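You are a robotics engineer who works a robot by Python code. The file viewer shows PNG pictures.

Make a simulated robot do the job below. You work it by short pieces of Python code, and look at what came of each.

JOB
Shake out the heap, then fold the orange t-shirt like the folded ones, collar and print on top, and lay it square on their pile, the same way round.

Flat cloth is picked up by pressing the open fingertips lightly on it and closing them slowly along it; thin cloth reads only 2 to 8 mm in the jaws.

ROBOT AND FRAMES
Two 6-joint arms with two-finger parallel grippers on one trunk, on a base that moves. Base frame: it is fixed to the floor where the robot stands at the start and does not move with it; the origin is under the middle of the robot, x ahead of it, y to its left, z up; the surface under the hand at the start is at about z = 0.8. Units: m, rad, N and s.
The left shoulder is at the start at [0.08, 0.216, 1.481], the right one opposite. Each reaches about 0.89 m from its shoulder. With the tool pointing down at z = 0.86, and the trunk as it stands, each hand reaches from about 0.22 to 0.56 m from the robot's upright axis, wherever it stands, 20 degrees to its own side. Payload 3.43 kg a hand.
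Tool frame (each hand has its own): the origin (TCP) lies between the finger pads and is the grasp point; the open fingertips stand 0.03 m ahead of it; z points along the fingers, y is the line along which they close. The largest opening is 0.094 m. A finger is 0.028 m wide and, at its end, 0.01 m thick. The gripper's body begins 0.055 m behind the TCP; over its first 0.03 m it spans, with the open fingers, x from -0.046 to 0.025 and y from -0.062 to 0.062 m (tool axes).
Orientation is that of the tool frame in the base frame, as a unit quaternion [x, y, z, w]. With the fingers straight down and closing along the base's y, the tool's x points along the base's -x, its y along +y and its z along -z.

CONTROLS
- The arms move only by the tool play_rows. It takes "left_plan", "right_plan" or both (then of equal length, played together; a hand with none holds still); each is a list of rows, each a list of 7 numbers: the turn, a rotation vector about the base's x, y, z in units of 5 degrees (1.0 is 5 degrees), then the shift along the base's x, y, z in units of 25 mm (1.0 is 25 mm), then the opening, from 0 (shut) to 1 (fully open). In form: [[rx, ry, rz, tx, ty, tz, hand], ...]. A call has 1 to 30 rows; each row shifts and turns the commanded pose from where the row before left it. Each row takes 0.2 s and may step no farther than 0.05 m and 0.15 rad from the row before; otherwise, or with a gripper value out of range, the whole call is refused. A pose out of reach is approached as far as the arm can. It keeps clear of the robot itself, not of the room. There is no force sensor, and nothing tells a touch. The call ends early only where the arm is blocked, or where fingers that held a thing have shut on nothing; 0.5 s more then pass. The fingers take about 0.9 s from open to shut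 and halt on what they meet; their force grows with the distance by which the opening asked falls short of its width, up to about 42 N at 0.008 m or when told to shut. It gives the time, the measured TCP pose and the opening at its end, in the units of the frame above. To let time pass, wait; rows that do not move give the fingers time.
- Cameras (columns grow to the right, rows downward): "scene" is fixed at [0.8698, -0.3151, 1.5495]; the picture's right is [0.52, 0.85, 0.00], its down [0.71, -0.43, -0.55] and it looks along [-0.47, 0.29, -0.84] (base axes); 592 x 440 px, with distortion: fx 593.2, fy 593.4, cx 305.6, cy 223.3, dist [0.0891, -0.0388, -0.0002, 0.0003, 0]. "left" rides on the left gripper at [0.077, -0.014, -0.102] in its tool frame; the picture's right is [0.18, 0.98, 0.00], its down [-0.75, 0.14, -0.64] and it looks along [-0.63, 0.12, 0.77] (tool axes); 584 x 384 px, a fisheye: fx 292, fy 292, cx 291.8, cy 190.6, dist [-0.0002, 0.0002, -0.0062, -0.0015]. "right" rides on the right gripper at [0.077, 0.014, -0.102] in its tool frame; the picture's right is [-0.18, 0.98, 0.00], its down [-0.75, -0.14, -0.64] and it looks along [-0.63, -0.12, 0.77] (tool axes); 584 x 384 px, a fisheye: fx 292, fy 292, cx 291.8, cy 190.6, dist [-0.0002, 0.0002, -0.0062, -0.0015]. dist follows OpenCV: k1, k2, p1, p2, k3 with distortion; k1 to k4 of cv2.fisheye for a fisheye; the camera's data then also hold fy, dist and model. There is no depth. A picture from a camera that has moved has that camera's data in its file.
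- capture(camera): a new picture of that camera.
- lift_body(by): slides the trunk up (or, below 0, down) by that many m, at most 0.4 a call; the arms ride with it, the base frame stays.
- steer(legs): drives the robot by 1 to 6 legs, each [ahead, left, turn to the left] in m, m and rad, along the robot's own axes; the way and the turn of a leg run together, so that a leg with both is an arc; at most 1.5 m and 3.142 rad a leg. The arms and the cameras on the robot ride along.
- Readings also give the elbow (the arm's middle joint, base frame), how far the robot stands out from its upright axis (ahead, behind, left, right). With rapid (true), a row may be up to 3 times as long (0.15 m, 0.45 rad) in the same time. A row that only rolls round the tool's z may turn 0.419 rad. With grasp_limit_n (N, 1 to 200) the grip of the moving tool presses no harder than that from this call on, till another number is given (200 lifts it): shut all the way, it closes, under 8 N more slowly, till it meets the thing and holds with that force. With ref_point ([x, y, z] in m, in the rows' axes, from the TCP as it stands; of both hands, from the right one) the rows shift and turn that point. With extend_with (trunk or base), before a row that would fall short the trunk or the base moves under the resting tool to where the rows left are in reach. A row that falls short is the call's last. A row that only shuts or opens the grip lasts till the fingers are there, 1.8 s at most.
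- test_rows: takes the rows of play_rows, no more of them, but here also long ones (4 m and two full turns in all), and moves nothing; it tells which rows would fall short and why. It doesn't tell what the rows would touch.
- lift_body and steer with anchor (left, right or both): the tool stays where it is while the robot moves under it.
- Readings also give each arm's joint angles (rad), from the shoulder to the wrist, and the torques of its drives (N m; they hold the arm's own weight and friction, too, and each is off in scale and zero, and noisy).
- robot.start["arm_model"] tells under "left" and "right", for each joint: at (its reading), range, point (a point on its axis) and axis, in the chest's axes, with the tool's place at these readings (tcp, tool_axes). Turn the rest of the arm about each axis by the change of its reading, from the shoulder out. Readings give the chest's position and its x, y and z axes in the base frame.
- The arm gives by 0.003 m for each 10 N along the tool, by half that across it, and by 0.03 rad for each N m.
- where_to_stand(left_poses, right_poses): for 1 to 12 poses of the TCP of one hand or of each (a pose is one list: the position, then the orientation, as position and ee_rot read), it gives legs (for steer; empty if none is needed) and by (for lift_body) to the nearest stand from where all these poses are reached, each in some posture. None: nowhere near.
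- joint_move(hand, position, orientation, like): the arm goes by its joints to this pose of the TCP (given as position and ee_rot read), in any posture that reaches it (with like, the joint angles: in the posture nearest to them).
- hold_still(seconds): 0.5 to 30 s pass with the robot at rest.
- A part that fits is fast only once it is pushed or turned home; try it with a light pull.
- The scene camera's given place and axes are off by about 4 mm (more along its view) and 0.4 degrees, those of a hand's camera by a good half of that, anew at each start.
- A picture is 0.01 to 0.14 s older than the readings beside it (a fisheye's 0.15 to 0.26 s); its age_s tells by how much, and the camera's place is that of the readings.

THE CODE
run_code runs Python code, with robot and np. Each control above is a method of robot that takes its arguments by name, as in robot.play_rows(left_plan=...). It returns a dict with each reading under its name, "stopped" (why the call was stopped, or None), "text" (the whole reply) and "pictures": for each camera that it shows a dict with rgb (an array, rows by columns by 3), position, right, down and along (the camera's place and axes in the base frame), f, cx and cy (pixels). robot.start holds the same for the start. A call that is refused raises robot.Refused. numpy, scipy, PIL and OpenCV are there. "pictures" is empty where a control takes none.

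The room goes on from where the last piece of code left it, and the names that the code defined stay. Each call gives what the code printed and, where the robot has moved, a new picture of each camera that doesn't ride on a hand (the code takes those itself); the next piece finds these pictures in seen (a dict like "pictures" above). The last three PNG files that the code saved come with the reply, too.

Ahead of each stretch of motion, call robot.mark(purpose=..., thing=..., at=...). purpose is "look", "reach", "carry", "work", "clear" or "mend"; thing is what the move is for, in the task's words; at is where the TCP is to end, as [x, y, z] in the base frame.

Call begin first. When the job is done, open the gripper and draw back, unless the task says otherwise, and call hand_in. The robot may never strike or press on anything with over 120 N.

Request:
begin()

```text
The code runs in /workdir/runs/start0.
time: 0.0
left_position: [0.6088, 0.0574, 1.1011]
left_ee_rot: [0.0, 1.0, 0.0, 0.0]
left_grip_width: 0.094
left_joint angles: [-0.291, 0.641, 0.0, 1.346, 0.0, -1.986, 0.291]
left_joint torques: [0.26, 18.83, -0.28, 6.59, 0.15, 0.19, -0.06]
left_elbow: [0.316, 0.145, 1.212]
right_position: [0.4533, -0.2919, 1.0111]
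right_ee_rot: [0.001, 1.0, 0.0, -0.001]
right_grip_width: 0.094
right_joint angles: [0.202, 0.106, 0.0, 1.874, 0.0, -1.983, -0.201]
right_joint torques: [-0.17, 10.97, -1.2, 7.44, -0.05, -0.11, 0.0]
right_elbow: [0.154, -0.231, 1.124]
trunk travel left (down, up): [-0.812, 0.028]
robot x, y, heading: [-0.0002, -0.0023, -0.0]
stands out: [0.66, 0.33, 0.3, 0.35]
chest position: [0.0004, -0.0001, 1.4805]
chest axes: [[1.0, 0.0, -0.0002], [0.0, 1.0, 0.0001], [0.0002, -0.0001, 1.0]]
at 0 s; pictures: scene
```

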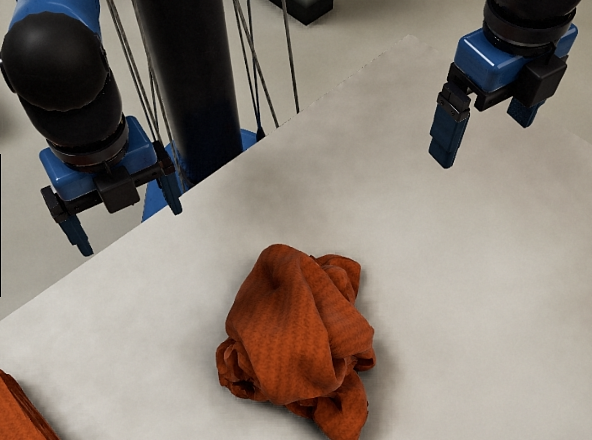

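```python
from PIL import Image
import json
print(robot.start.keys())
print({k:v for k,v in robot.start.items() if k not in('pictures','text')})
P={}
for c in ['scene','left','right']:
    r=robot.capture(camera=c)
    p=r['pictures'][c]; P[c]=p
    print(c,{k:v for k,v in p.items() if k!='rgb'})
    im=Image.fromarray(p['rgb']); im=im.resize((im.width*2,im.height*2),Image.LANCZOS); im.save(c+'.png')
```

```text
dict_keys(['stopped', 'text', 'time', 'left_position', 'left_ee_rot', 'left_grip_width', 'left_joint angles', 'left_joint torques', 'left_elbow', 'right_position', 'right_ee_rot', 'right_grip_width', 'right_joint angles', 'right_joint torques', 'right_elbow', 'trunk travel left (down, up)', 'robot x, y, heading', 'stands out', 'chest position', 'chest axes', 'pictures', 'arm_model'])
{'stopped': None, 'time': 0.0, 'left_position': [0.6088, 0.0574, 1.1011], 'left_ee_rot': [0.0, 1.0, 0.0, 0.0], 'left_grip_width': 0.094, 'left_joint angles': [-0.291, 0.641, 0.0, 1.346, 0.0, -1.986, 0.291], 'left_joint torques': [0.26, 18.83, -0.28, 6.59, 0.15, 0.19, -0.06], 'left_elbow': [0.316, 0.145, 1.212], 'right_position': [0.4533, -0.2919, 1.0111], 'right_ee_rot': [0.001, 1.0, 0.0, -0.001], 'right_grip_width': 0.094, 'right_joint angles': [0.202, 0.106, 0.0, 1.874, 0.0, -1.983, -0.201], 'right_joint torques': [-0.17, 10.97, -1.2, 7.44, -0.05, -0.11, 0.0], 'right_elbow': [0.154, -0.231, 1.124], 'trunk travel left (down, up)': [-0.812, 0.028], 'robot x, y, heading': [-0.0002, -0.0023, -0.0], 'stands out': [0.66, 0.33, 0.3, 0.35], 'chest position': [0.0004, -0.0001, 1.4805], 'chest axes': [[1.0, 0.0, -0.0002], [0.0, 1.0, 0.0001], [0.0002, -0.0001, 1.0]], 'arm_model': {'left': {'at': [-0.2906, 0.64036, 0.0, 1.34582, 0.00052, -1.98653, 0.29164], 'range': [[-1.8675, 1.8675], [-1.15192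, 2.16421], [0.0, 0.0], [0.03491, 2.56563], [-2.86234, 2.86234], [-2.00713, 2.00713], [-3.00197, 3.00197]], 'point': [[0.0796, 0.2157, 0.1021], [0.0796, 0.2157, 0.0002], [0.1419, 0.1971, -0.087], [0.3156, 0.1451, -0.2682], [0.419, 0.1142, -0.2611], [0.6083, 0.0576, -0.1739], [0.6082, 0.0576, -0.2439]], 'axis': [[-0.0002, 0.0001, 1.0], [-0.2866, -0.9581, 0.0], [0.0, 0.0, 0.0], [-0.2866, -0.9581, 0.0], [-0.8765, 0.2622, -0.4038], [-0.2868, -0.958, 0.0005], [0.0002, 0.0005, 1.0]], 'slides': [False, False, False, False, False, False, False], 'tcp': [0.6082, 0.0575, -0.3789], 'tool_axes': [[-1.0, -0.0008, 0.0002], [-0.0008, 1.0, -0.0005], [-0.0002, -0.0005, -1.0]]}, 'right': {'at': [0.20159, 0.10594, 0.0, 1.87361, 0.0, -1.98182, -0.20036], 'range': [[-1.8675, 1.8675], [-1.15192, 2.16421], [0.0, 0.0], [0.03491, 2.56563], [-2.86234, 2.86234], [-2.00713, 2.00713], [-3.00197, 3.00197]], 'point': [[0.0796, -0.2155, 0.1021], [0.0796, -0.2156, 0.0002], [0.0909, -0.2179, -0.1079], [0.1533, -0.2306, -0.3562], [0.2591, -0.2522, -0.3498], [0.4532, -0.2919, -0.2639], [0.4531, -0.2919, -0.3339]], 'axis': [[0.0002, -0.0001, -1.0], [-0.2003, -0.9797, 0.0], [0.0, 0.0, 0.0], [-0.2003, -0.9797, 0.0], [0.8989, -0.1837, 0.3978], [-0.2003, -0.9797, 0.0], [-0.0019, 0.0004, -1.0]], 'slides': [False, False, False, False, False, False, False], 'tcp': [0.4528, -0.2918, -0.4689], 'tool_axes': [[-1.0, 0.0012, 0.0019], [0.0012, 1.0, 0.0004], [-0.0019, 0.0004, -1.0]]}}}
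scene {'position': array([ 0.8698, -0.3151,  1.5495]), 'right': array([0.5204, 0.8539, 0.    ]), 'down': array([ 0.7136, -0.4349, -0.5492]), 'along': array([-0.4689,  0.2858, -0.8357]), 'f': 593.2, 'cx': 305.6, 'cy': 223.3, 'fy': 593.4, 'dist': array([ 0.0891, -0.0388, -0.0002,  0.0003,  0.    ]), 'model': 'radial', 'age_s': 0.07}
left {'position': array([0.5333, 0.0429, 1.2032]), 'right': array([-1.865e-01,  9.825e-01,  2.000e-04]), 'down': array([0.755 , 0.1433, 0.6398]), 'along': array([ 0.6285,  0.1195, -0.7686]), 'f': 292.0, 'cx': 291.8, 'cy': 190.6, 'fy': 292.0, 'dist': array([-0.0002,  0.0002, -0.0062, -0.0015]), 'model': 'fisheye', 'age_s': 0.222}
right {'position': array([ 0.3783, -0.2784,  1.1131]), 'right': array([ 1.832e-01,  9.831e-01, -1.000e-04]), 'down': array([ 0.7566, -0.141 ,  0.6385]), 'along': array([ 0.6277, -0.117 , -0.7696]), 'f': 292.0, 'cx': 291.8, 'cy': 190.6, 'fy': 292.0, 'dist': array([-0.0002,  0.0002, -0.0062, -0.0015]), 'model': 'fisheye', 'age_s': 0.248}
at 0 s; pictures: scene.png, left.png, right.png
```

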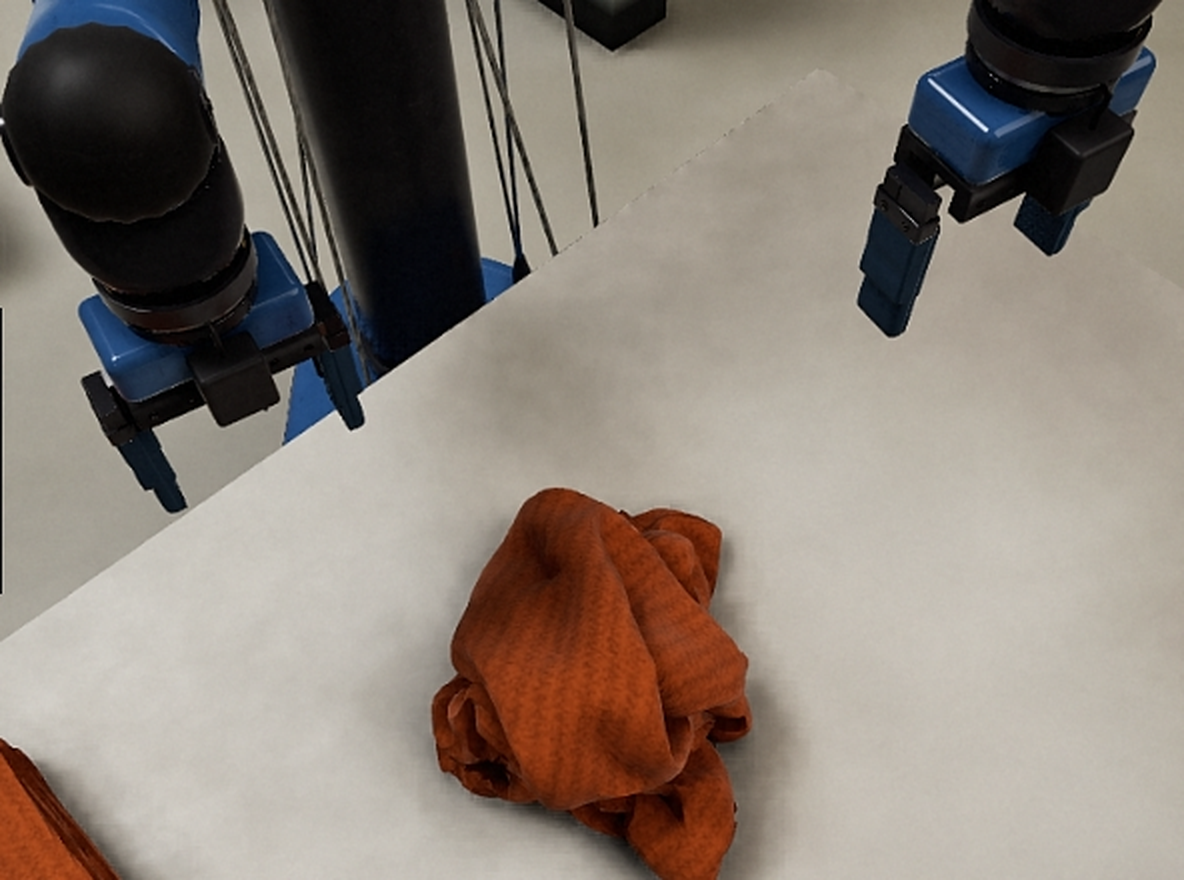

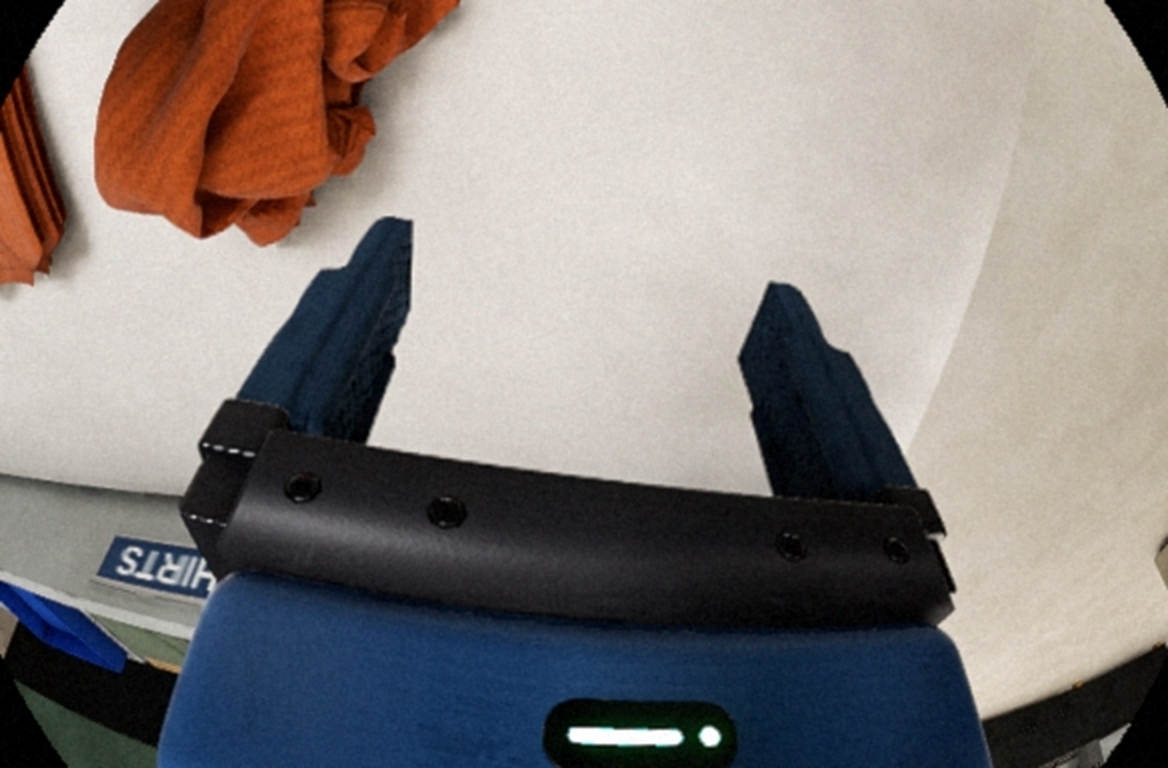

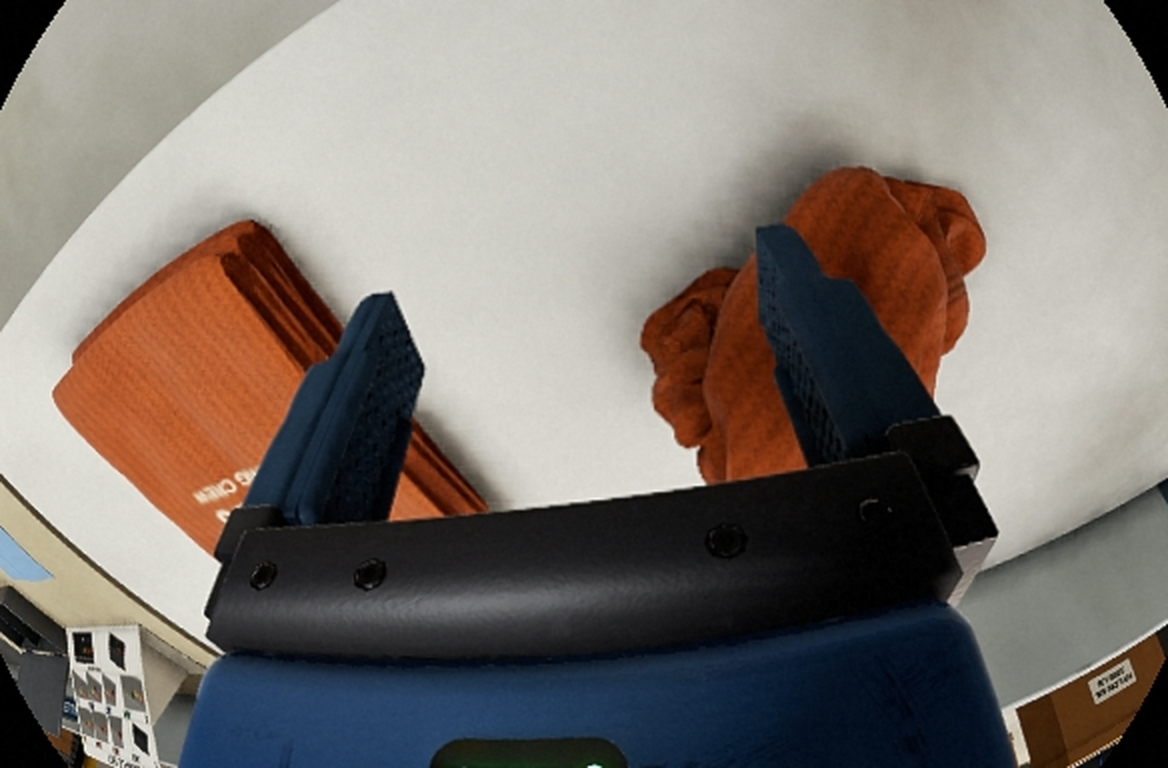

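```python
import cv2
from PIL import ImageDraw
from scipy.spatial.transform import Rotation as Rot
def proj(p,X):
    X=np.asarray(X,float); d=X-p['position']
    x=d@p['right']; y=d@p['down']; z=d@p['along']
    k=p['dist']
    if p['model']=='fisheye':
        r=np.hypot(x,y)+1e-12; th=np.arctan2(r,z)
        td=th*(1+k[0]*th**2+k[1]*th**4+k[2]*th**6+k[3]*th**8)
        u=p['f']*td*x/r+p['cx']; v=p['fy']*td*y/r+p['cy']; ok=th<1.35
    else:
        a=x/z;b=y/z;r2=a*a+b*b; s=1+k[0]*r2+k[1]*r2**2+k[4]*r2**3
        u=p['f']*(a*s+2*k[2]*a*b+k[3]*(r2+2*a*a))+p['cx']; v=p['fy']*(b*s+k[2]*(r2+2*b*b)+2*k[3]*a*b)+p['cy']; ok=(z>0)&(r2<0.8)
    return np.where(ok,u,-1e4),np.where(ok,v,-1e4)
def ray(p,u,v):
    K=np.array([[p['f'],0,p['cx']],[0,p['fy'],p['cy']],[0,0,1.]])
    pt=np.array([[[u,v]]],float)
    if p['model']=='fisheye':
        a=(u-p['cx'])/p['f'];b=(v-p['cy'])/p['fy'];td=np.hypot(a,b)+1e-12;th=td;k=p['dist']
        for i in range(30): th=td/(1+k[0]*th**2+k[1]*th**4+k[2]*th**6+k[3]*th**8)
        d=np.sin(th)*(a*p['right']+b*p['down'])/td+np.cos(th)*p['along']
    else:
        a,b=cv2.undistortPoints(pt,K,np.array(p['dist']))[0,0]
        d=a*p['right']+b*p['down']+p['along']
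    return d/np.linalg.norm(d)
def hit(p,u,v,z=0.8):
    d=ray(p,u,v); return p['position']+d*(z-p['position'][2])/d[2]
def tri(*obs):
    A=np.zeros((3,3));b=np.zeros(3)
    for p,u,v in obs:
        d=ray(p,u,v);M=np.eye(3)-np.outer(d,d);A+=M;b+=M@p['position']
    X=np.linalg.solve(A,b)
    res=[np.linalg.norm(np.cross(X-p['position'],ray(p,u,v))) for p,u,v in obs]
    return X,np.round(res,4)
def top(p,z=0.8,xr=(0.15,1.25),yr=(-0.95,0.75),s=700,grid=0.1,name=None):
    # image up=+x, left=+y
    xs=np.arange(xr[1],xr[0],-1/s); ys=np.arange(yr[1],yr[0],-1/s)
    X=np.stack(np.broadcast_arrays(xs[:,None],ys[None,:],z),-1)
    u,v=proj(p,X)
    im=cv2.remap(p['rgb'],u.astype('f4'),v.astype('f4'),cv2.INTER_CUBIC)
    im=Image.fromarray(im); dr=ImageDraw.Draw(im,'RGBA')
    if grid:
        for x in np.arange(np.ceil(xr[0]/grid-1e-6)*grid,xr[1],grid):
            r=(xr[1]-x)*s; dr.line([(0,r),(im.width,r)],fill=(0,200,255,70)); dr.text((2,r-11),'%.2f'%x,fill=(0,120,255,255))
        for y in np.arange(np.ceil(yr[0]/grid-1e-6)*grid,yr[1],grid):
            c=(yr[1]-y)*s; dr.line([(c,0),(c,im.height)],fill=(0,200,255,70)); dr.text((c+2,2),'%.2f'%y,fill=(0,120,255,255))
    if name: im.save(name)
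    return im
for c in P: top(P[c],name='t_'+c+'.png')
P0=dict(P)
```

```text
at 0 s; pictures: t_scene.png, t_left.png, t_right.png
```

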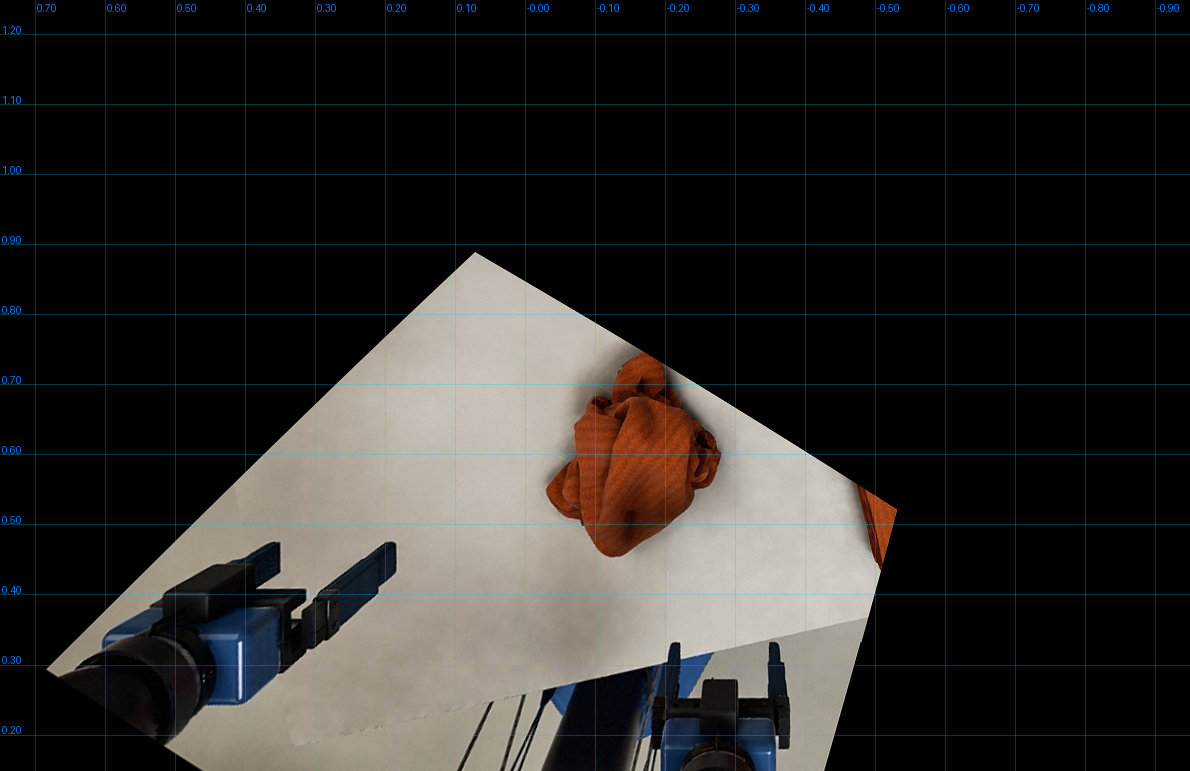

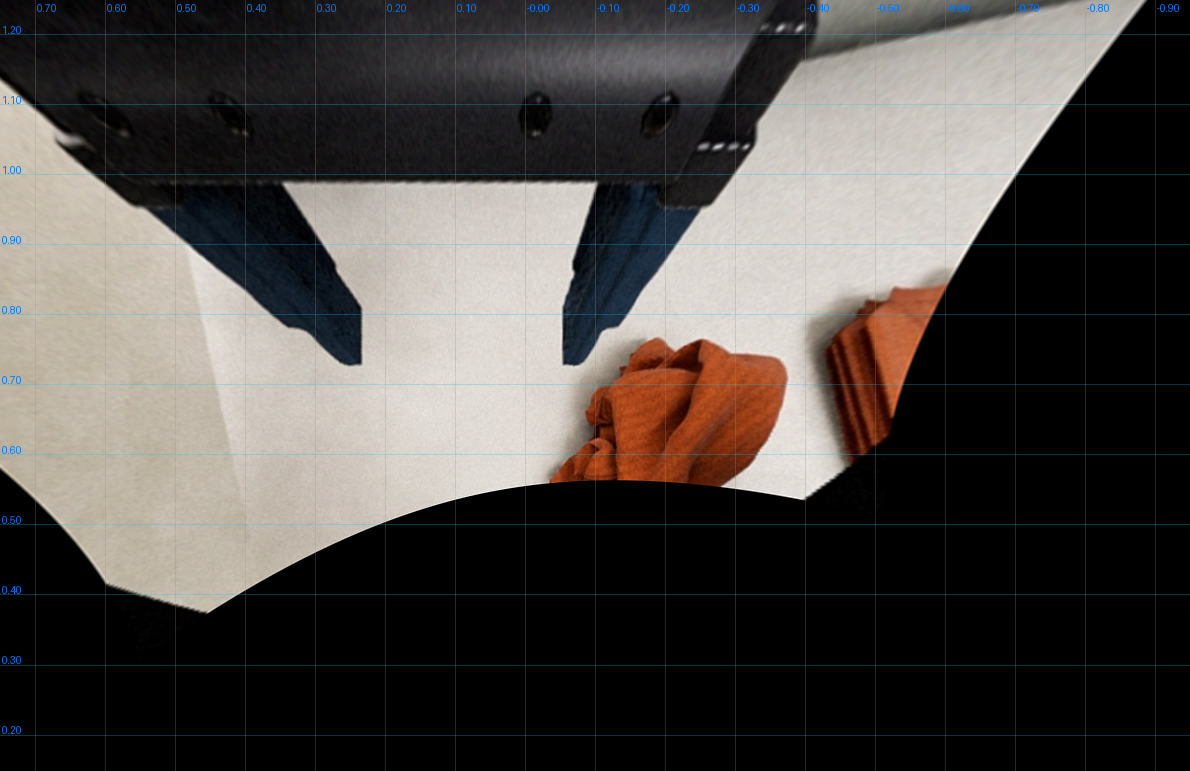

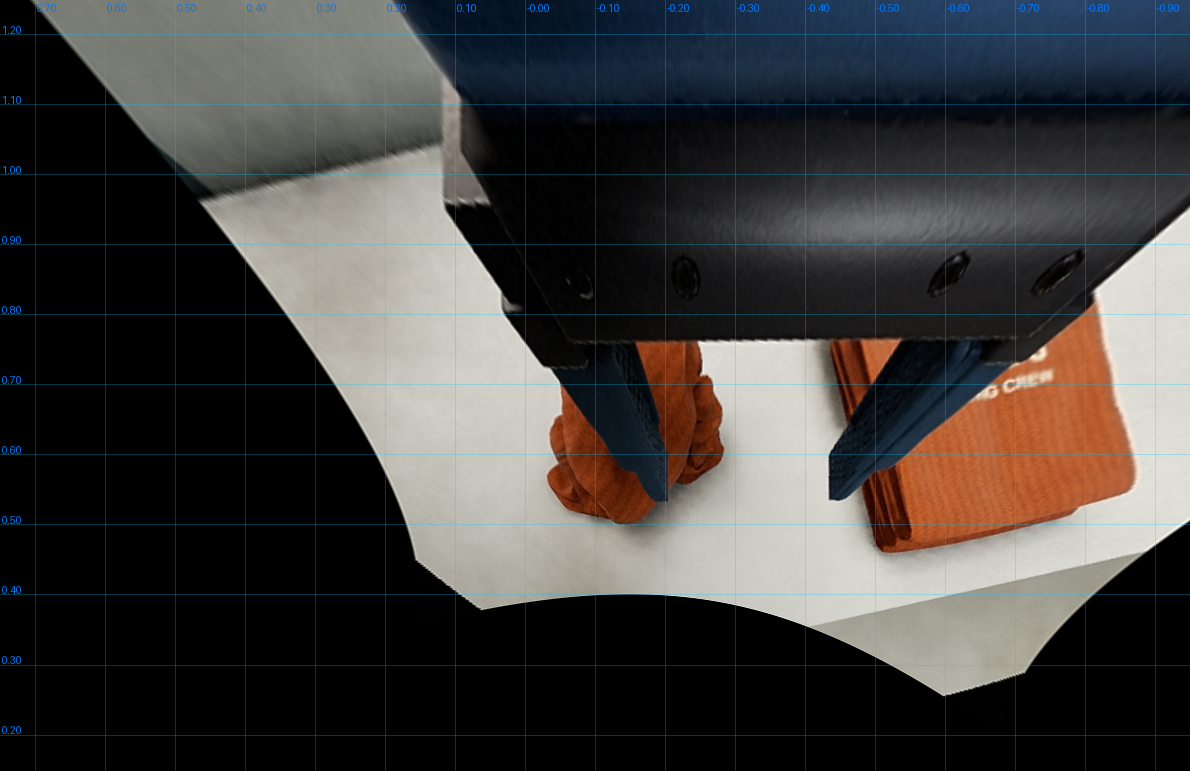

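```python
import time
def avgcap(c,n=4):
    ps=[robot.capture(camera=c)['pictures'][c] for i in range(n)]
    p=dict(ps[-1]); p['rgb']=np.mean([q['rgb'].astype(float) for q in ps],0).round().astype('u1'); return p
def crop(p,box,s=4,name=None,g=0.75):
    a=(255*(p['rgb']/255.)**g).astype('u1')
    im=Image.fromarray(a).crop(box); im=im.resize((int(im.width*s),int(im.height*s)),Image.LANCZOS)
    dr=ImageDraw.Draw(im,'RGBA')
    st=20 if s>=3 else 50
    for u in range((box[0]//st+1)*st,box[2],st):
        x=(u+.5-box[0])*s; dr.line([(x,0),(x,8)],fill=(0,255,255,255)); dr.text((x+2,8),str(u),fill=(0,160,255,255))
    for v in range((box[1]//st+1)*st,box[3],st):
        y=(v+.5-box[1])*s; dr.line([(0,y),(8,y)],fill=(0,255,255,255)); dr.text((10,y-5),str(v),fill=(0,160,255,255))
    if name: im.save(name)
    return im
for c in P: P0[c]=avgcap(c)
crop(P0['scene'],(190,230,400,440),5,'a.png')
crop(P0['left'],(0,0,260,160),4.5,'b.png')
crop(P0['right'],(0,60,520,300),2.5,'c.png')
```

```text
at 0 s; pictures: a.png, b.png, c.png
```

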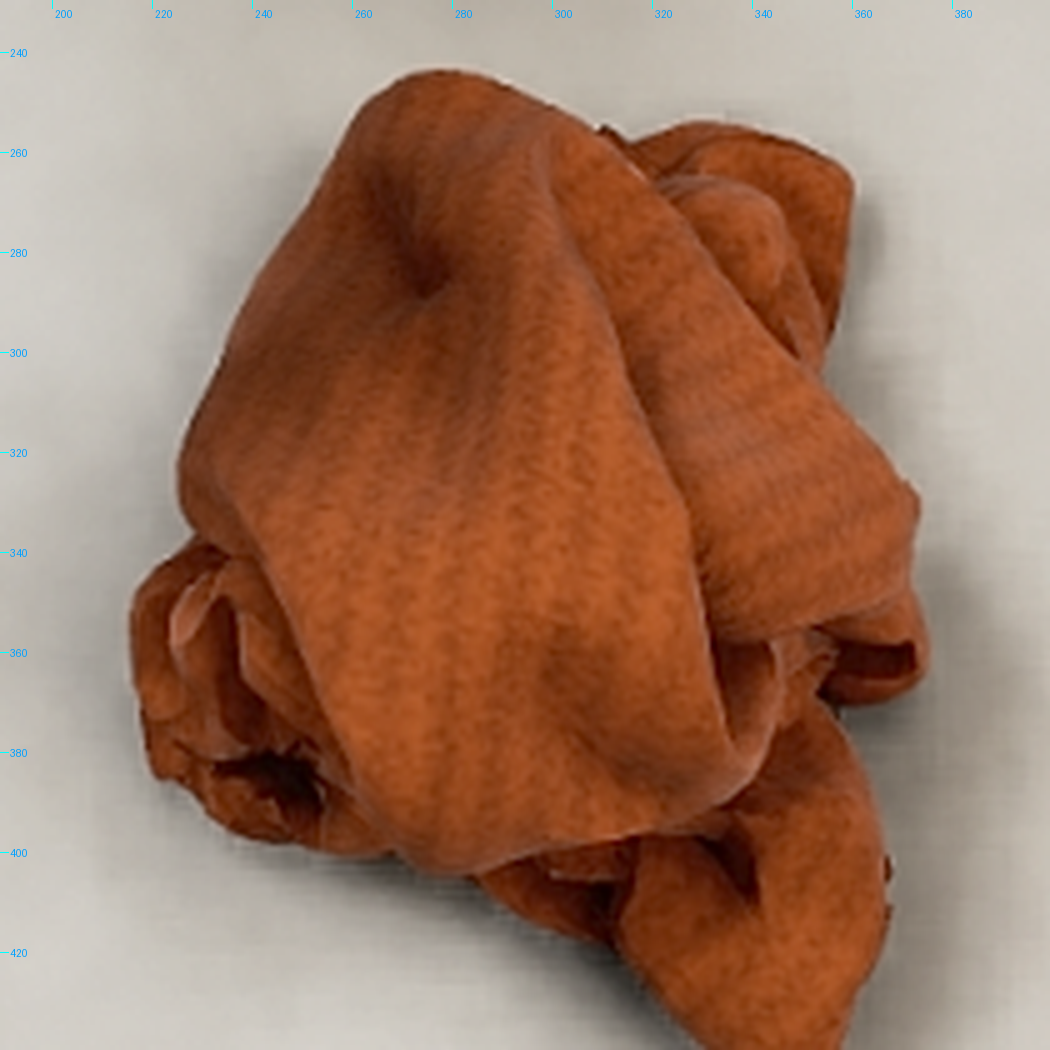

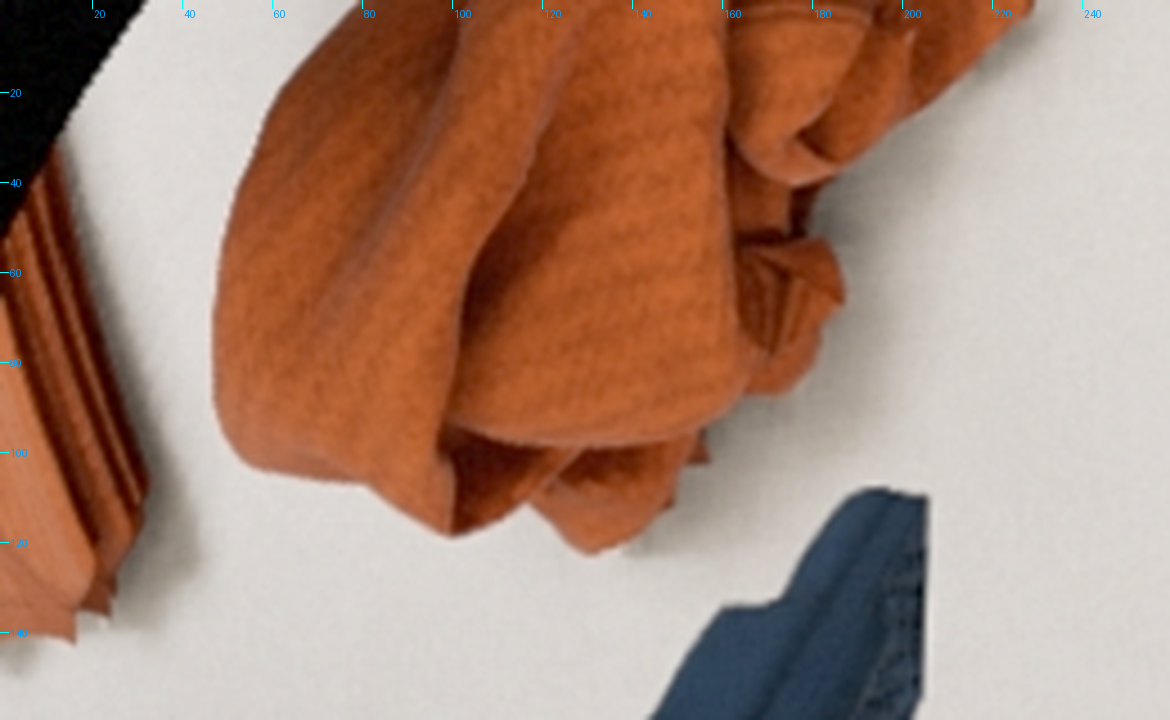

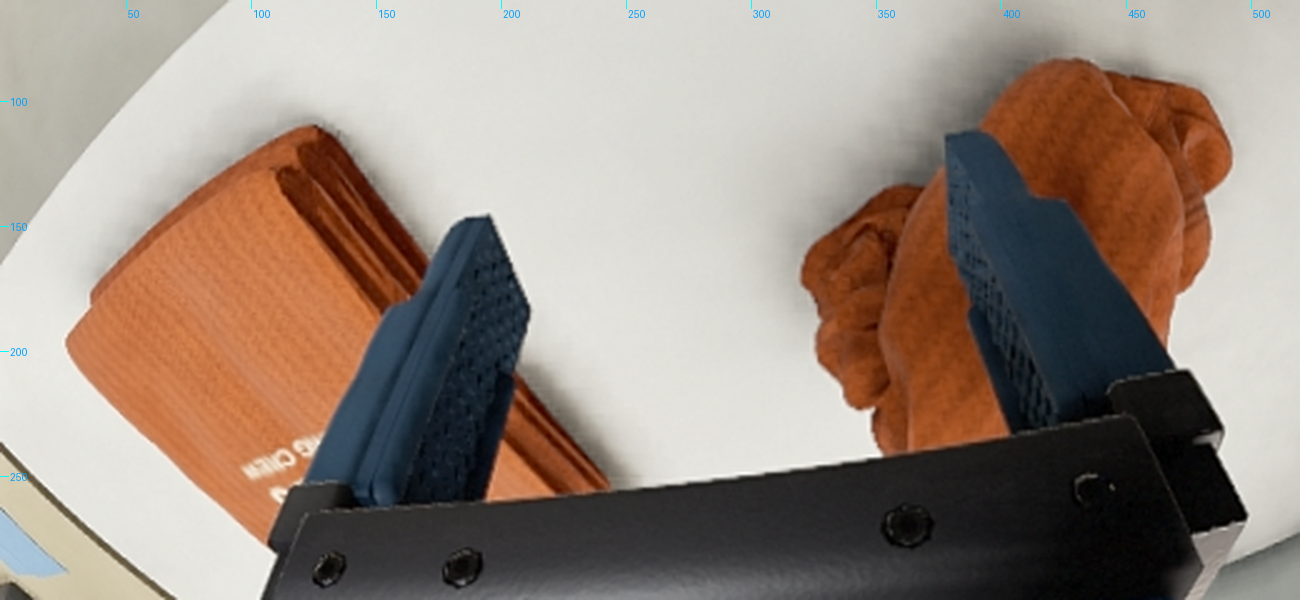

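```python
print('fold tip',tri((P0['scene'],338,385),(P0['left'],100,118)))
print('corner',tri((P0['scene'],360,267),(P0['left'],229,0),(P0['right'],488,100)))
print('ridge',tri((P0['scene'],327,332),(P0['left'],104,60)))
print('small',tri((P0['scene'],366,403),(P0['left'],157,101)))
# table edge
def edgepts(p,cols,v0,v1):
    g=cv2.GaussianBlur(p['rgb'].astype('f4').mean(2),(0,0),0.8); out=[]
    for u,a,b in zip(cols,v0,v1):
        d=np.diff(g[a:b,u]); i=np.argmax(d); 
        if 0<i<len(d)-1: out.append((u,a+i+.5+0.5*(d[i-1]-d[i+1])/(d[i-1]-2*d[i]+d[i+1])))
    return out
cols=list(range(5,75,5))+list(range(100,250,6))
es=edgepts(P0['scene'],cols,[int(320-0.69*u-8) for u in cols],[int(320-0.69*u+8) for u in cols])
cols=list(range(40,160,6)); vv=np.interp(cols,[0,35,100,168],[165,122,53,0])
er=edgepts(P0['right'],cols,[max(0,int(v-10)) for v in vv],[int(v+10) for v in vv])
for z in (0.79,0.8,0.81):
    A=np.array([hit(P0['scene'],u,v,z) for u,v in es]);B=np.array([hit(P0['right'],u,v,z) for u,v in er])
    a=np.polyfit(A[:,1],A[:,0],1);b=np.polyfit(B[:,1],B[:,0],1);print(z,a,b,np.polyval(a,-0.45),np.polyval(b,-0.45),np.degrees(np.arctan(-a[0])),np.degrees(np.arctan(-b[0])))
AM=robot.start['arm_model']
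def fk(h,q,full=False):
    m=AM[h];R=np.eye(3);t=np.zeros(3);pts=[];axs=[]
    for i in range(7):
        p=np.array(m['point'][i]);a=np.array(m['axis'][i])
        pts.append(R@p+t);axs.append(R@a)
        if i==2: continue
        a=a/np.linalg.norm(a);Ri=Rot.from_rotvec(a*(q[i]-m['at'][i])).as_matrix()
        t=t+R@(p-Ri@p);R=R@Ri
    X=R@np.array(m['tcp'])+t; Rt=R@np.array(m['tool_axes']).T
    return (X,Rt,np.array(pts),np.array(axs)) if full else (X,Rt)
print(fk('left',robot.start['left_joint angles']))
print(robot.start['text'])
```

```text
fold tip (array([ 0.70614374, -0.17533425,  0.9031449 ]), array([0.0015, 0.0015]))
corner (array([ 0.55000844, -0.03145227,  0.78419092]), array([0.0061, 0.0137, 0.0117]))
ridge (array([ 0.63695994, -0.15628944,  0.89765653]), array([0.0118, 0.0118]))
small (array([ 0.72033849, -0.13428314,  0.80427306]), array([0.0015, 0.0015]))
0.79 [-0.22558428  0.25163416] [-0.22403868  0.26296856] 0.3531470834863461 0.36378596529650675 12.712243149082962 12.627947113383119
0.8 [-0.22558428  0.25883737] [-0.22403868  0.26460765] 0.3603502992309936 0.36542505758982835 12.712243149082923 12.627947113383156
0.81 [-0.22558428  0.26604059] [-0.22403868  0.26624674] 0.36755351497564165 0.36706414988315 12.712243149082934 12.627947113383138
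(array([ 0.60852011,  0.05727552, -0.37849173]), array([[-9.99999583e-01,  3.03622702e-05,  1.22963655e-03],
       [ 2.97312444e-05,  1.00000035e+00, -4.31568933e-04],
       [-1.23004973e-03, -4.31692055e-04, -9.99999296e-01]]))
time: 0.0
left_position: [0.6088, 0.0574, 1.1011]
left_ee_rot: [0.0, 1.0, 0.0, 0.0]
left_grip_width: 0.094
left_joint angles: [-0.291, 0.641, 0.0, 1.346, 0.0, -1.986, 0.291]
left_joint torques: [0.26, 18.83, -0.28, 6.59, 0.15, 0.19, -0.06]
left_elbow: [0.316, 0.145, 1.212]
right_position: [0.4533, -0.2919, 1.0111]
right_ee_rot: [0.001, 1.0, 0.0, -0.001]
right_grip_width: 0.094
right_joint angles: [0.202, 0.106, 0.0, 1.874, 0.0, -1.983, -0.201]
right_joint torques: [-0.17, 10.97, -1.2, 7.44, -0.05, -0.11, 0.0]
right_elbow: [0.154, -0.231, 1.124]
trunk travel left (down, up): [-0.812, 0.028]
robot x, y, heading: [-0.0002, -0.0023, -0.0]
stands out: [0.66, 0.33, 0.3, 0.35]
chest position: [0.0004, -0.0001, 1.4805]
chest axes: [[1.0, 0.0, -0.0002], [0.0, 1.0, 0.0001], [0.0002, -0.0001, 1.0]]
at 0 s; pictures: none, as the robot has not moved
```

```python
from scipy.interpolate import PchipInterpolator
from scipy.spatial.transform import Slerp
TH=np.radians(12.7); RT=Rot.from_euler('z',TH).as_matrix()
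def B(p): return RT@np.asarray(p,float)
def T(p): return RT.T@np.asarray(p,float)
R0=np.diag([-1.,1,-1])
def ori(yaw=0,tilt=0,roll=0,side=0):
    # table frame: roll about the tool's z (as a yaw of the upright tool), tilt the fingers ahead, side tilts them to the left, then yaw
    return (Rot.from_euler('z',yaw,degrees=True)*Rot.from_euler('x',side,degrees=True)*Rot.from_euler('y',-tilt,degrees=True)*Rot.from_euler('z',roll,degrees=True)).as_matrix()@R0
S=dict(robot.start); G={'left':1.0,'right':1.0}
def upd(r):
    for k,v in r.items():
        if k!='pictures': S[k]=v
    return r
def pose(h): return T(S[h+'_position']), RT.T@Rot.from_quat(S[h+'_ee_rot']).as_matrix()
def chest():
    return T(S['chest position']), RT.T@np.array(S['chest axes']).T
def ik(h,p,R,q0,ch=None,it=60):
    c,Rc=ch if ch is not None else chest()
    p=Rc.T@(np.asarray(p)-c);R=Rc.T@R
    q=np.array(q0,float);rg=np.array(AM[h]['range'])
    for i in range(it):
        X,Rt,pts,axs=fk(h,q,True)
        e=np.r_[p-X,0.3*Rot.from_matrix(R@Rt.T).as_rotvec()]
        if np.linalg.norm(e)<2e-4: break
        J=np.vstack([np.cross(axs,X-pts).T,0.3*axs.T])
        act=np.ones(7,bool);act[2]=False
        for _ in range(3):
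            Ja=J*act; dq=Ja.T@np.linalg.solve(Ja@Ja.T+1e-4*np.eye(6),e)
            bad=((q<=rg[:,0]+1e-6)&(dq<0))|((q>=rg[:,1]-1e-6)&(dq>0))
            if not (bad&act).any(): break
            act&=~bad
        m=np.abs(dq).max()
        if m>0.3: dq*=0.3/m
        q=np.clip(q+dq,rg[:,0],rg[:,1])
    X,Rt,pts,axs=fk(h,q,True)
    return q,np.linalg.norm(p-X),np.linalg.norm(Rot.from_matrix(R@Rt.T).as_rotvec()),(Rc@pts.T).T+c
def topT(p,z=0.8,ur=(0.2,1.1),vr=(-0.95,0.35),s=900,grid=0.1,name=None,g=0.8):
    us=np.arange(ur[1],ur[0],-1/s); vs=np.arange(vr[1],vr[0],-1/s)
    X=np.stack(np.broadcast_arrays(us[:,None],vs[None,:],z),-1)@RT.T
    u,v=proj(p,X)
    im=cv2.remap((255*(p['rgb']/255.)**g).astype('u1'),u.astype('f4'),v.astype('f4'),cv2.INTER_CUBIC)
    im=Image.fromarray(im); dr=ImageDraw.Draw(im,'RGBA')
    if grid:
        for x in np.arange(np.ceil(ur[0]/grid-1e-6)*grid,ur[1],grid):
            r=(ur[1]-x)*s; dr.line([(0,r),(im.width,r)],fill=(0,200,255,60)); dr.text((2,r-11),'%.2f'%x,fill=(0,120,255,255))
        for y in np.arange(np.ceil(vr[0]/grid-1e-6)*grid,vr[1],grid):
            c=(vr[1]-y)*s; dr.line([(c,0),(c,im.height)],fill=(0,200,255,60)); dr.text((c+2,2),'%.2f'%y,fill=(0,120,255,255))
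    if name: im.save(name)
    return im
def hitT(p,u,v,z=0.8): return T(hit(p,u,v,z)).round(4)
def triT(*o):
    X,r=tri(*o); return T(X).round(4),r
ch=(np.array([0.03,-0.16,1.48]),np.eye(3))
for z,t in [(0.88,0),(1.1,10),(1.3,30),(1.5,50),(1.6,60),(1.7,70),(1.8,80),(1.9,90)]:
  for u in (0.45,0.57,0.7):
    q,e,er,pts=ik('right',[u,-0.28,z],ori(0,t),S['right_joint angles'],ch); print(z,t,u,q.round(2),round(e,3),round(er,2))
```

```text
0.88 0 0.45 [-0.27 -0.    0.    1.59  0.   -1.58  0.27] 0.0 0.0
0.88 0 0.57 [-0.2   0.35  0.    1.13  0.   -1.48  0.2 ] 0.0 0.0
0.88 0 0.7 [-0.16  0.95  0.    0.07  0.   -1.01  0.16] 0.033 0.01
1.1 10 0.45 [-0.3  -0.    0.    2.23 -0.06 -2.01  0.27] 0.016 0.06
1.1 10 0.57 [-0.22  0.33  0.    1.85 -0.04 -2.01  0.2 ] 0.001 0.0
1.1 10 0.7 [-0.17  0.67  0.    1.28 -0.03 -1.78  0.16] 0.0 0.0
1.3 30 0.45 [-0.39  0.13  0.    2.57 -0.26 -2.01  0.19] 0.066 0.19
1.3 30 0.57 [-0.26  0.43  0.    2.22 -0.16 -2.01  0.14] 0.038 0.13
1.3 30 0.7 [-0.19  0.77  0.    1.74 -0.11 -1.98  0.13] 0.0 0.0
1.5 50 0.45 [-0.73  0.66  0.    2.57 -0.94 -2.01 -0.17] 0.074 0.35
1.5 50 0.57 [-0.35  0.78  0.    2.29 -0.37 -2.01  0.01] 0.053 0.2
1.5 50 0.7 [-0.22  1.04  0.    1.85 -0.19 -2.01  0.06] 0.005 0.02
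1.6 60 0.45 [-1.02  1.17  0.    2.55 -1.46 -2.01 -0.69] 0.055 0.3
1.6 60 0.57 [-0.39  1.04  0.    2.22 -0.48 -2.01 -0.08] 0.048 0.2
1.6 60 0.7 [-0.23  1.22  0.    1.81 -0.22 -1.99  0.03] 0.0 0.0
1.7 70 0.45 [-0.96  1.44  0.    2.36 -1.34 -2.01 -0.7 ] 0.044 0.21
1.7 70 0.57 [-0.41  1.31  0.    2.08 -0.52 -2.01 -0.14] 0.035 0.15
1.7 70 0.7 [-0.24  1.4   0.    1.72 -0.23 -1.89  0.01] 0.0 0.0
1.8 80 0.45 [-0.85  1.66  0.    2.14 -1.13 -2.01 -0.61] 0.029 0.14
1.8 80 0.57 [-0.38  1.57  0.    1.92 -0.45 -2.01 -0.15] 0.015 0.06
1.8 80 0.7 [-0.24  1.57  0.    1.57 -0.24 -1.74  0.  ] 0.0 0.0
1.9 90 0.45 [-0.7   1.86  0.    1.92 -0.83 -2.01 -0.46] 0.01 0.05
1.9 90 0.57 [-0.36  1.77  0.    1.72 -0.38 -1.9  -0.13] 0.0 0.0
1.9 90 0.7 [-0.24  1.76  0.    1.35 -0.24 -1.54  0.01] 0.0 0.0
at 0 s; pictures: none, as the robot has not moved
```

```python
def build(h,wps,N):
    # wps: (row, pos or None, R or None, opening or None), table frame
    p0,Ra=pose(h)
    if h in CMD and np.linalg.norm(CMD[h][0]-p0)<0.012: p0,Ra=CMD[h]
    tp=[0];pp=[p0];tr=[0];rr=[Ra];tg=[0];gg=[G[h]]
    for w in wps:
        w=tuple(w)+(None,)*(4-len(w))
        if w[1] is not None: tp.append(w[0]);pp.append(np.array(w[1],float))
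        if w[2] is not None: tr.append(w[0]);rr.append(w[2])
        if w[3] is not None: tg.append(w[0]);gg.append(w[3])
    t=np.arange(N+1)
    Ps=PchipInterpolator(tp,np.array(pp))(np.minimum(t,tp[-1])) if len(tp)>1 else np.tile(p0,(N+1,1))
    Rs=Slerp(tr,Rot.from_matrix(np.array(rr)))(np.minimum(t,tr[-1])).as_matrix() if len(tr)>1 else np.tile(Ra,(N+1,1,1))
    return Ps,Rs,np.interp(t,tg,gg)
CMD={}
def torows(Ps,Rs,gs):
    rows=[]
    for i in range(1,len(Ps)):
        rv=RT@Rot.from_matrix(Rs[i]@Rs[i-1].T).as_rotvec(); d=RT@(Ps[i]-Ps[i-1])
        rows.append([*map(float,np.degrees(rv)/5),*map(float,d/0.025),float(np.clip(gs[i],0,1))])
    return rows
def move(left=None,right=None,dry=False,rapid=False,force=False,ch=None,**kw):
    W={h:w for h,w in(('left',left),('right',right)) if w}
    N=int(max(x[0] for w in W.values() for x in w)); plans={};ok=True;tr={}
    for h,w in W.items():
        Ps,Rs,gs=w if isinstance(w,tuple) else build(h,w,N); tr[h]=(Ps,Rs,gs)
        rows=torows(Ps,Rs,gs);plans[h+'_plan']=rows;a=np.array(rows)
        ms=np.linalg.norm(a[:,3:6],axis=1).max()*.025; mr=np.radians(np.linalg.norm(a[:,:3],axis=1).max()*5)
        q=S[h+'_joint angles'];we=0;wr=0;wi=0;ez=9;mj=0
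        for i in range(1,N+1):
            q1,e,er,pts=ik(h,Ps[i],Rs[i],q,ch); mj=max(mj,np.abs(q1-np.array(q)).max()); q=q1
            if e>we: we,wi=e,i
            wr=max(wr,er);ez=min(ez,pts[3][2])
        k=3 if rapid else 1
        if ms>0.0499*k or mr>0.1499*k or we>0.004 or wr>0.02: ok=False
        print(h,'N',N,'step %.3f rot %.3f ikerr %.4f@%d %.3f elbowz %.2f dq %.2f'%(ms,mr,we,wi,wr,ez,mj),'q',np.round(q,2))
    if len(tr)==2: print('min TCP gap %.3f'%np.linalg.norm(tr['left'][0]-tr['right'][0],axis=1).min())
    if dry: return plans
    if not ok and not force: raise Exception('plan not ok')
    if rapid: kw['rapid']=True
    for i in range(0,N,30):
        r=upd(robot.play_rows(**{k:v[i:i+30] for k,v in plans.items()},**kw))
        if r['stopped']: break
    for h in tr:
        G[h]=float(tr[h][2][-1]); CMD[h]=(tr[h][0][-1],tr[h][1][-1])
        if r['stopped']: CMD.pop(h)
    stat(r); return r
def stat(r=None):
    if r is not None and r['stopped']: print('STOPPED',r['stopped'])
    for h in('left','right'):
        p,R=pose(h); print(h,p.round(4),'z',R[:,2].round(2),'y',R[:,1].round(2),'grip',S[h+'_grip_width'])
    print('t',S['time'],'chest',chest()[0].round(3))
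def mark(purpose,thing,at): robot.mark(purpose=purpose,thing=thing,at=[float(round(x,3)) for x in B(at)])
def drive(u,v,head=0,**kw):
    x,y,hd=S['robot x, y, heading']; d=B([u,v,0])[:2]-[x,y]; dth=TH+np.radians(head)-hd
    a=-(hd+dth/2); l=np.array([[np.cos(a),-np.sin(a)],[np.sin(a),np.cos(a)]])@d/np.sinc(dth/2/np.pi)
    r=upd(robot.steer(legs=[[float(l[0]),float(l[1]),float(dth)]],**kw)); CMD.clear(); stat(r); print(S['robot x, y, heading']); return r
def lift(by,**kw):
    r=upd(robot.lift_body(by=by,**kw)); CMD.clear(); stat(r); return r
LOG=[]
def look(*cs,n=3):
    out={c:avgcap(c,n) for c in (cs or('scene','left','right'))}; LOG.append(out); return out
def show(p,name,s=2,rot=False,g=0.8):
    im=crop(p,(0,0,p['rgb'].shape[1],p['rgb'].shape[0]),s,None,g)
    if rot: im=im.rotate(180)
    im.save(name)
mark('reach','orange t-shirt heap',[0.64,-0.10,1.10])
drive(0.03,-0.16)
L=look()
topT(L['scene'],0.8,name='a.png');show(L['left'],'b.png');show(L['right'],'c.png')
```

```text
left [ 0.6372 -0.0968  1.1022] z [ 0. -0. -1.] y [-0.  1. -0.] grip 0.094
right [ 0.4822 -0.4466  1.0129] z [-0. -0. -1.] y [-0.  1. -0.] grip 0.094
t 1.6 chest [ 0.028 -0.154  1.48 ]
[0.064, -0.1496, 0.222]
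at 2 s; pictures: scene, a.png, b.png, c.png
```

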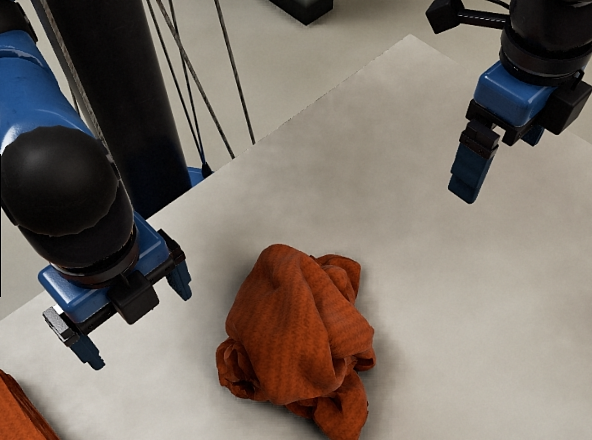

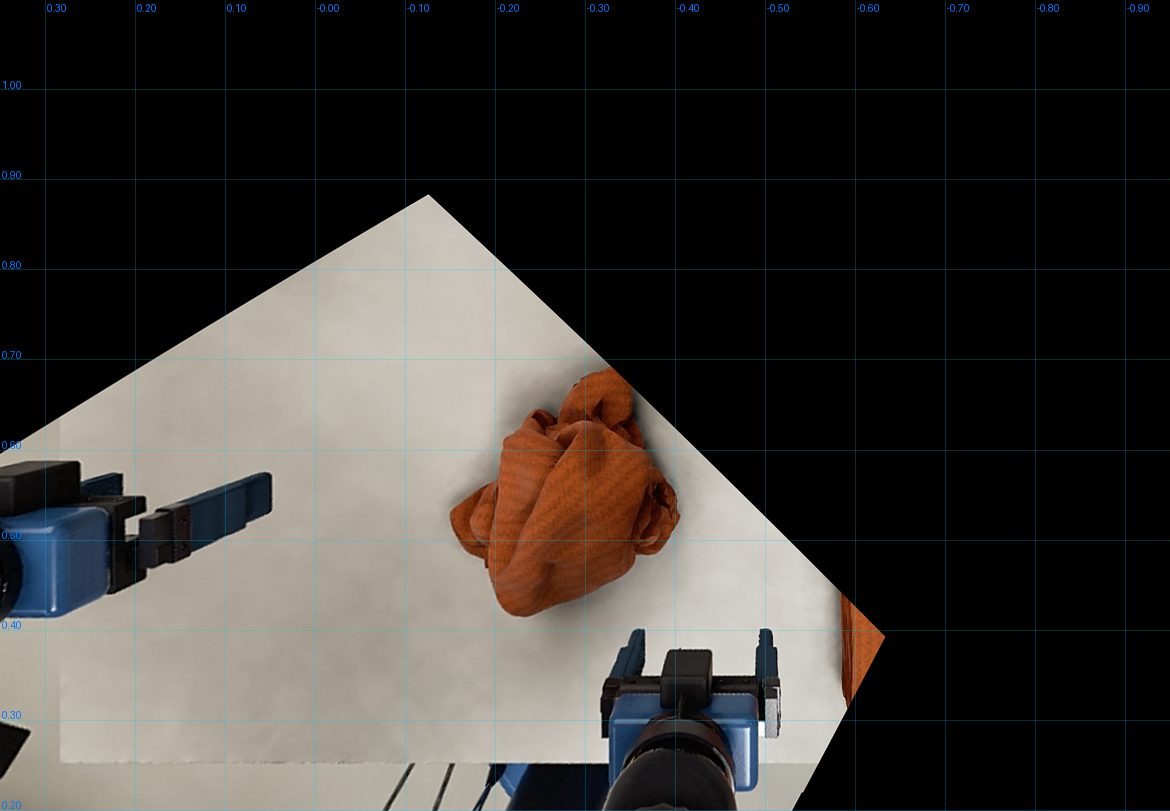

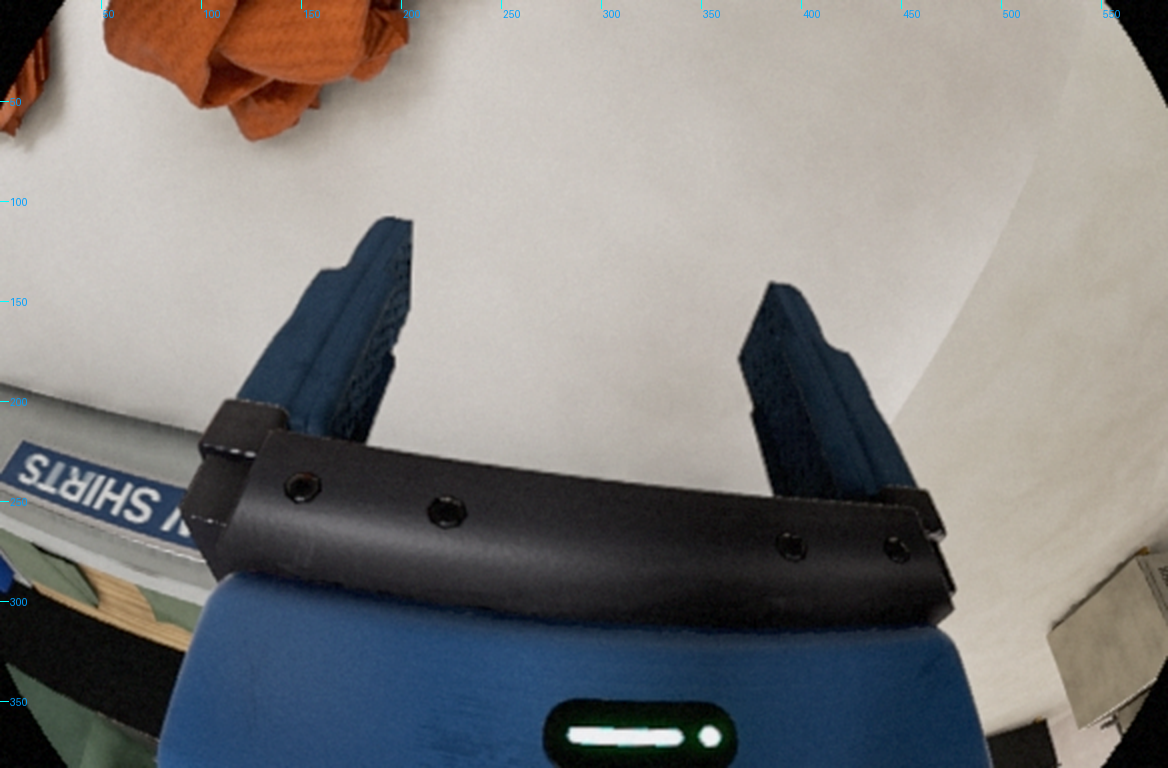

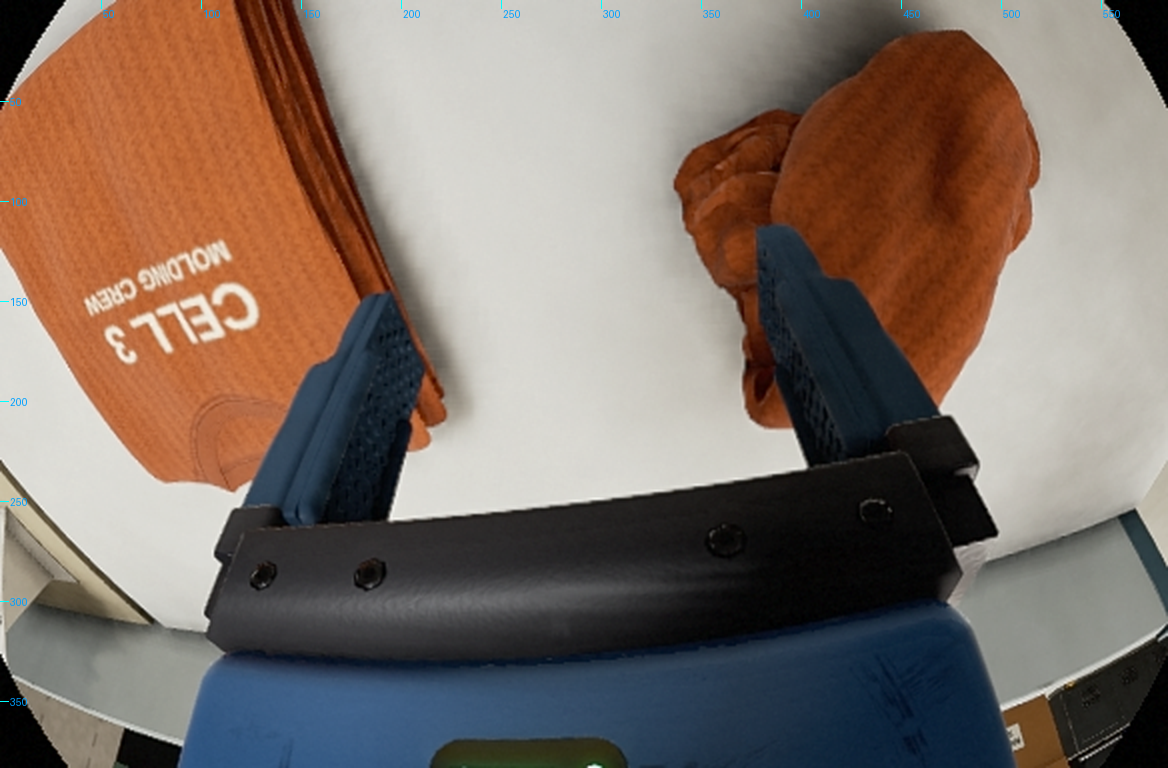

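```python
L1=L
print('W',triT((P0['right'],96.5,246.5),(L['right'],42.5,149)))
print('W2',triT((P0['right'],100.5,252),(L['right'],46,157.5)))
print('dimple',triT((L['scene'],275,287),(L['right'],470,97)))
a=topT(L['right'],0.85,(0.28,0.75),(-0.95,-0.5),1300,0.05); b=topT(P0['right'],0.85,(0.28,0.75),(-0.95,-0.5),1300,0.05)
im=Image.new('RGB',(a.width*2,a.height));im.paste(a,(0,0));im.paste(b,(a.width,0));im.save('a.png')
crop(L['right'],(0,0,240,260),4,'b.png')
crop(L['right'],(320,0,540,230),4,'c.png')
```

```text
W (array([ 0.485 , -0.7902,  0.8577]), array([0.0003, 0.0003]))
W2 (array([ 0.4984, -0.7936,  0.8581]), array([0.0002, 0.0002]))
dimple (array([ 0.5103, -0.2908,  0.8925]), array([0.0004, 0.0004]))
at 2 s; pictures: a.png, b.png, c.png
```

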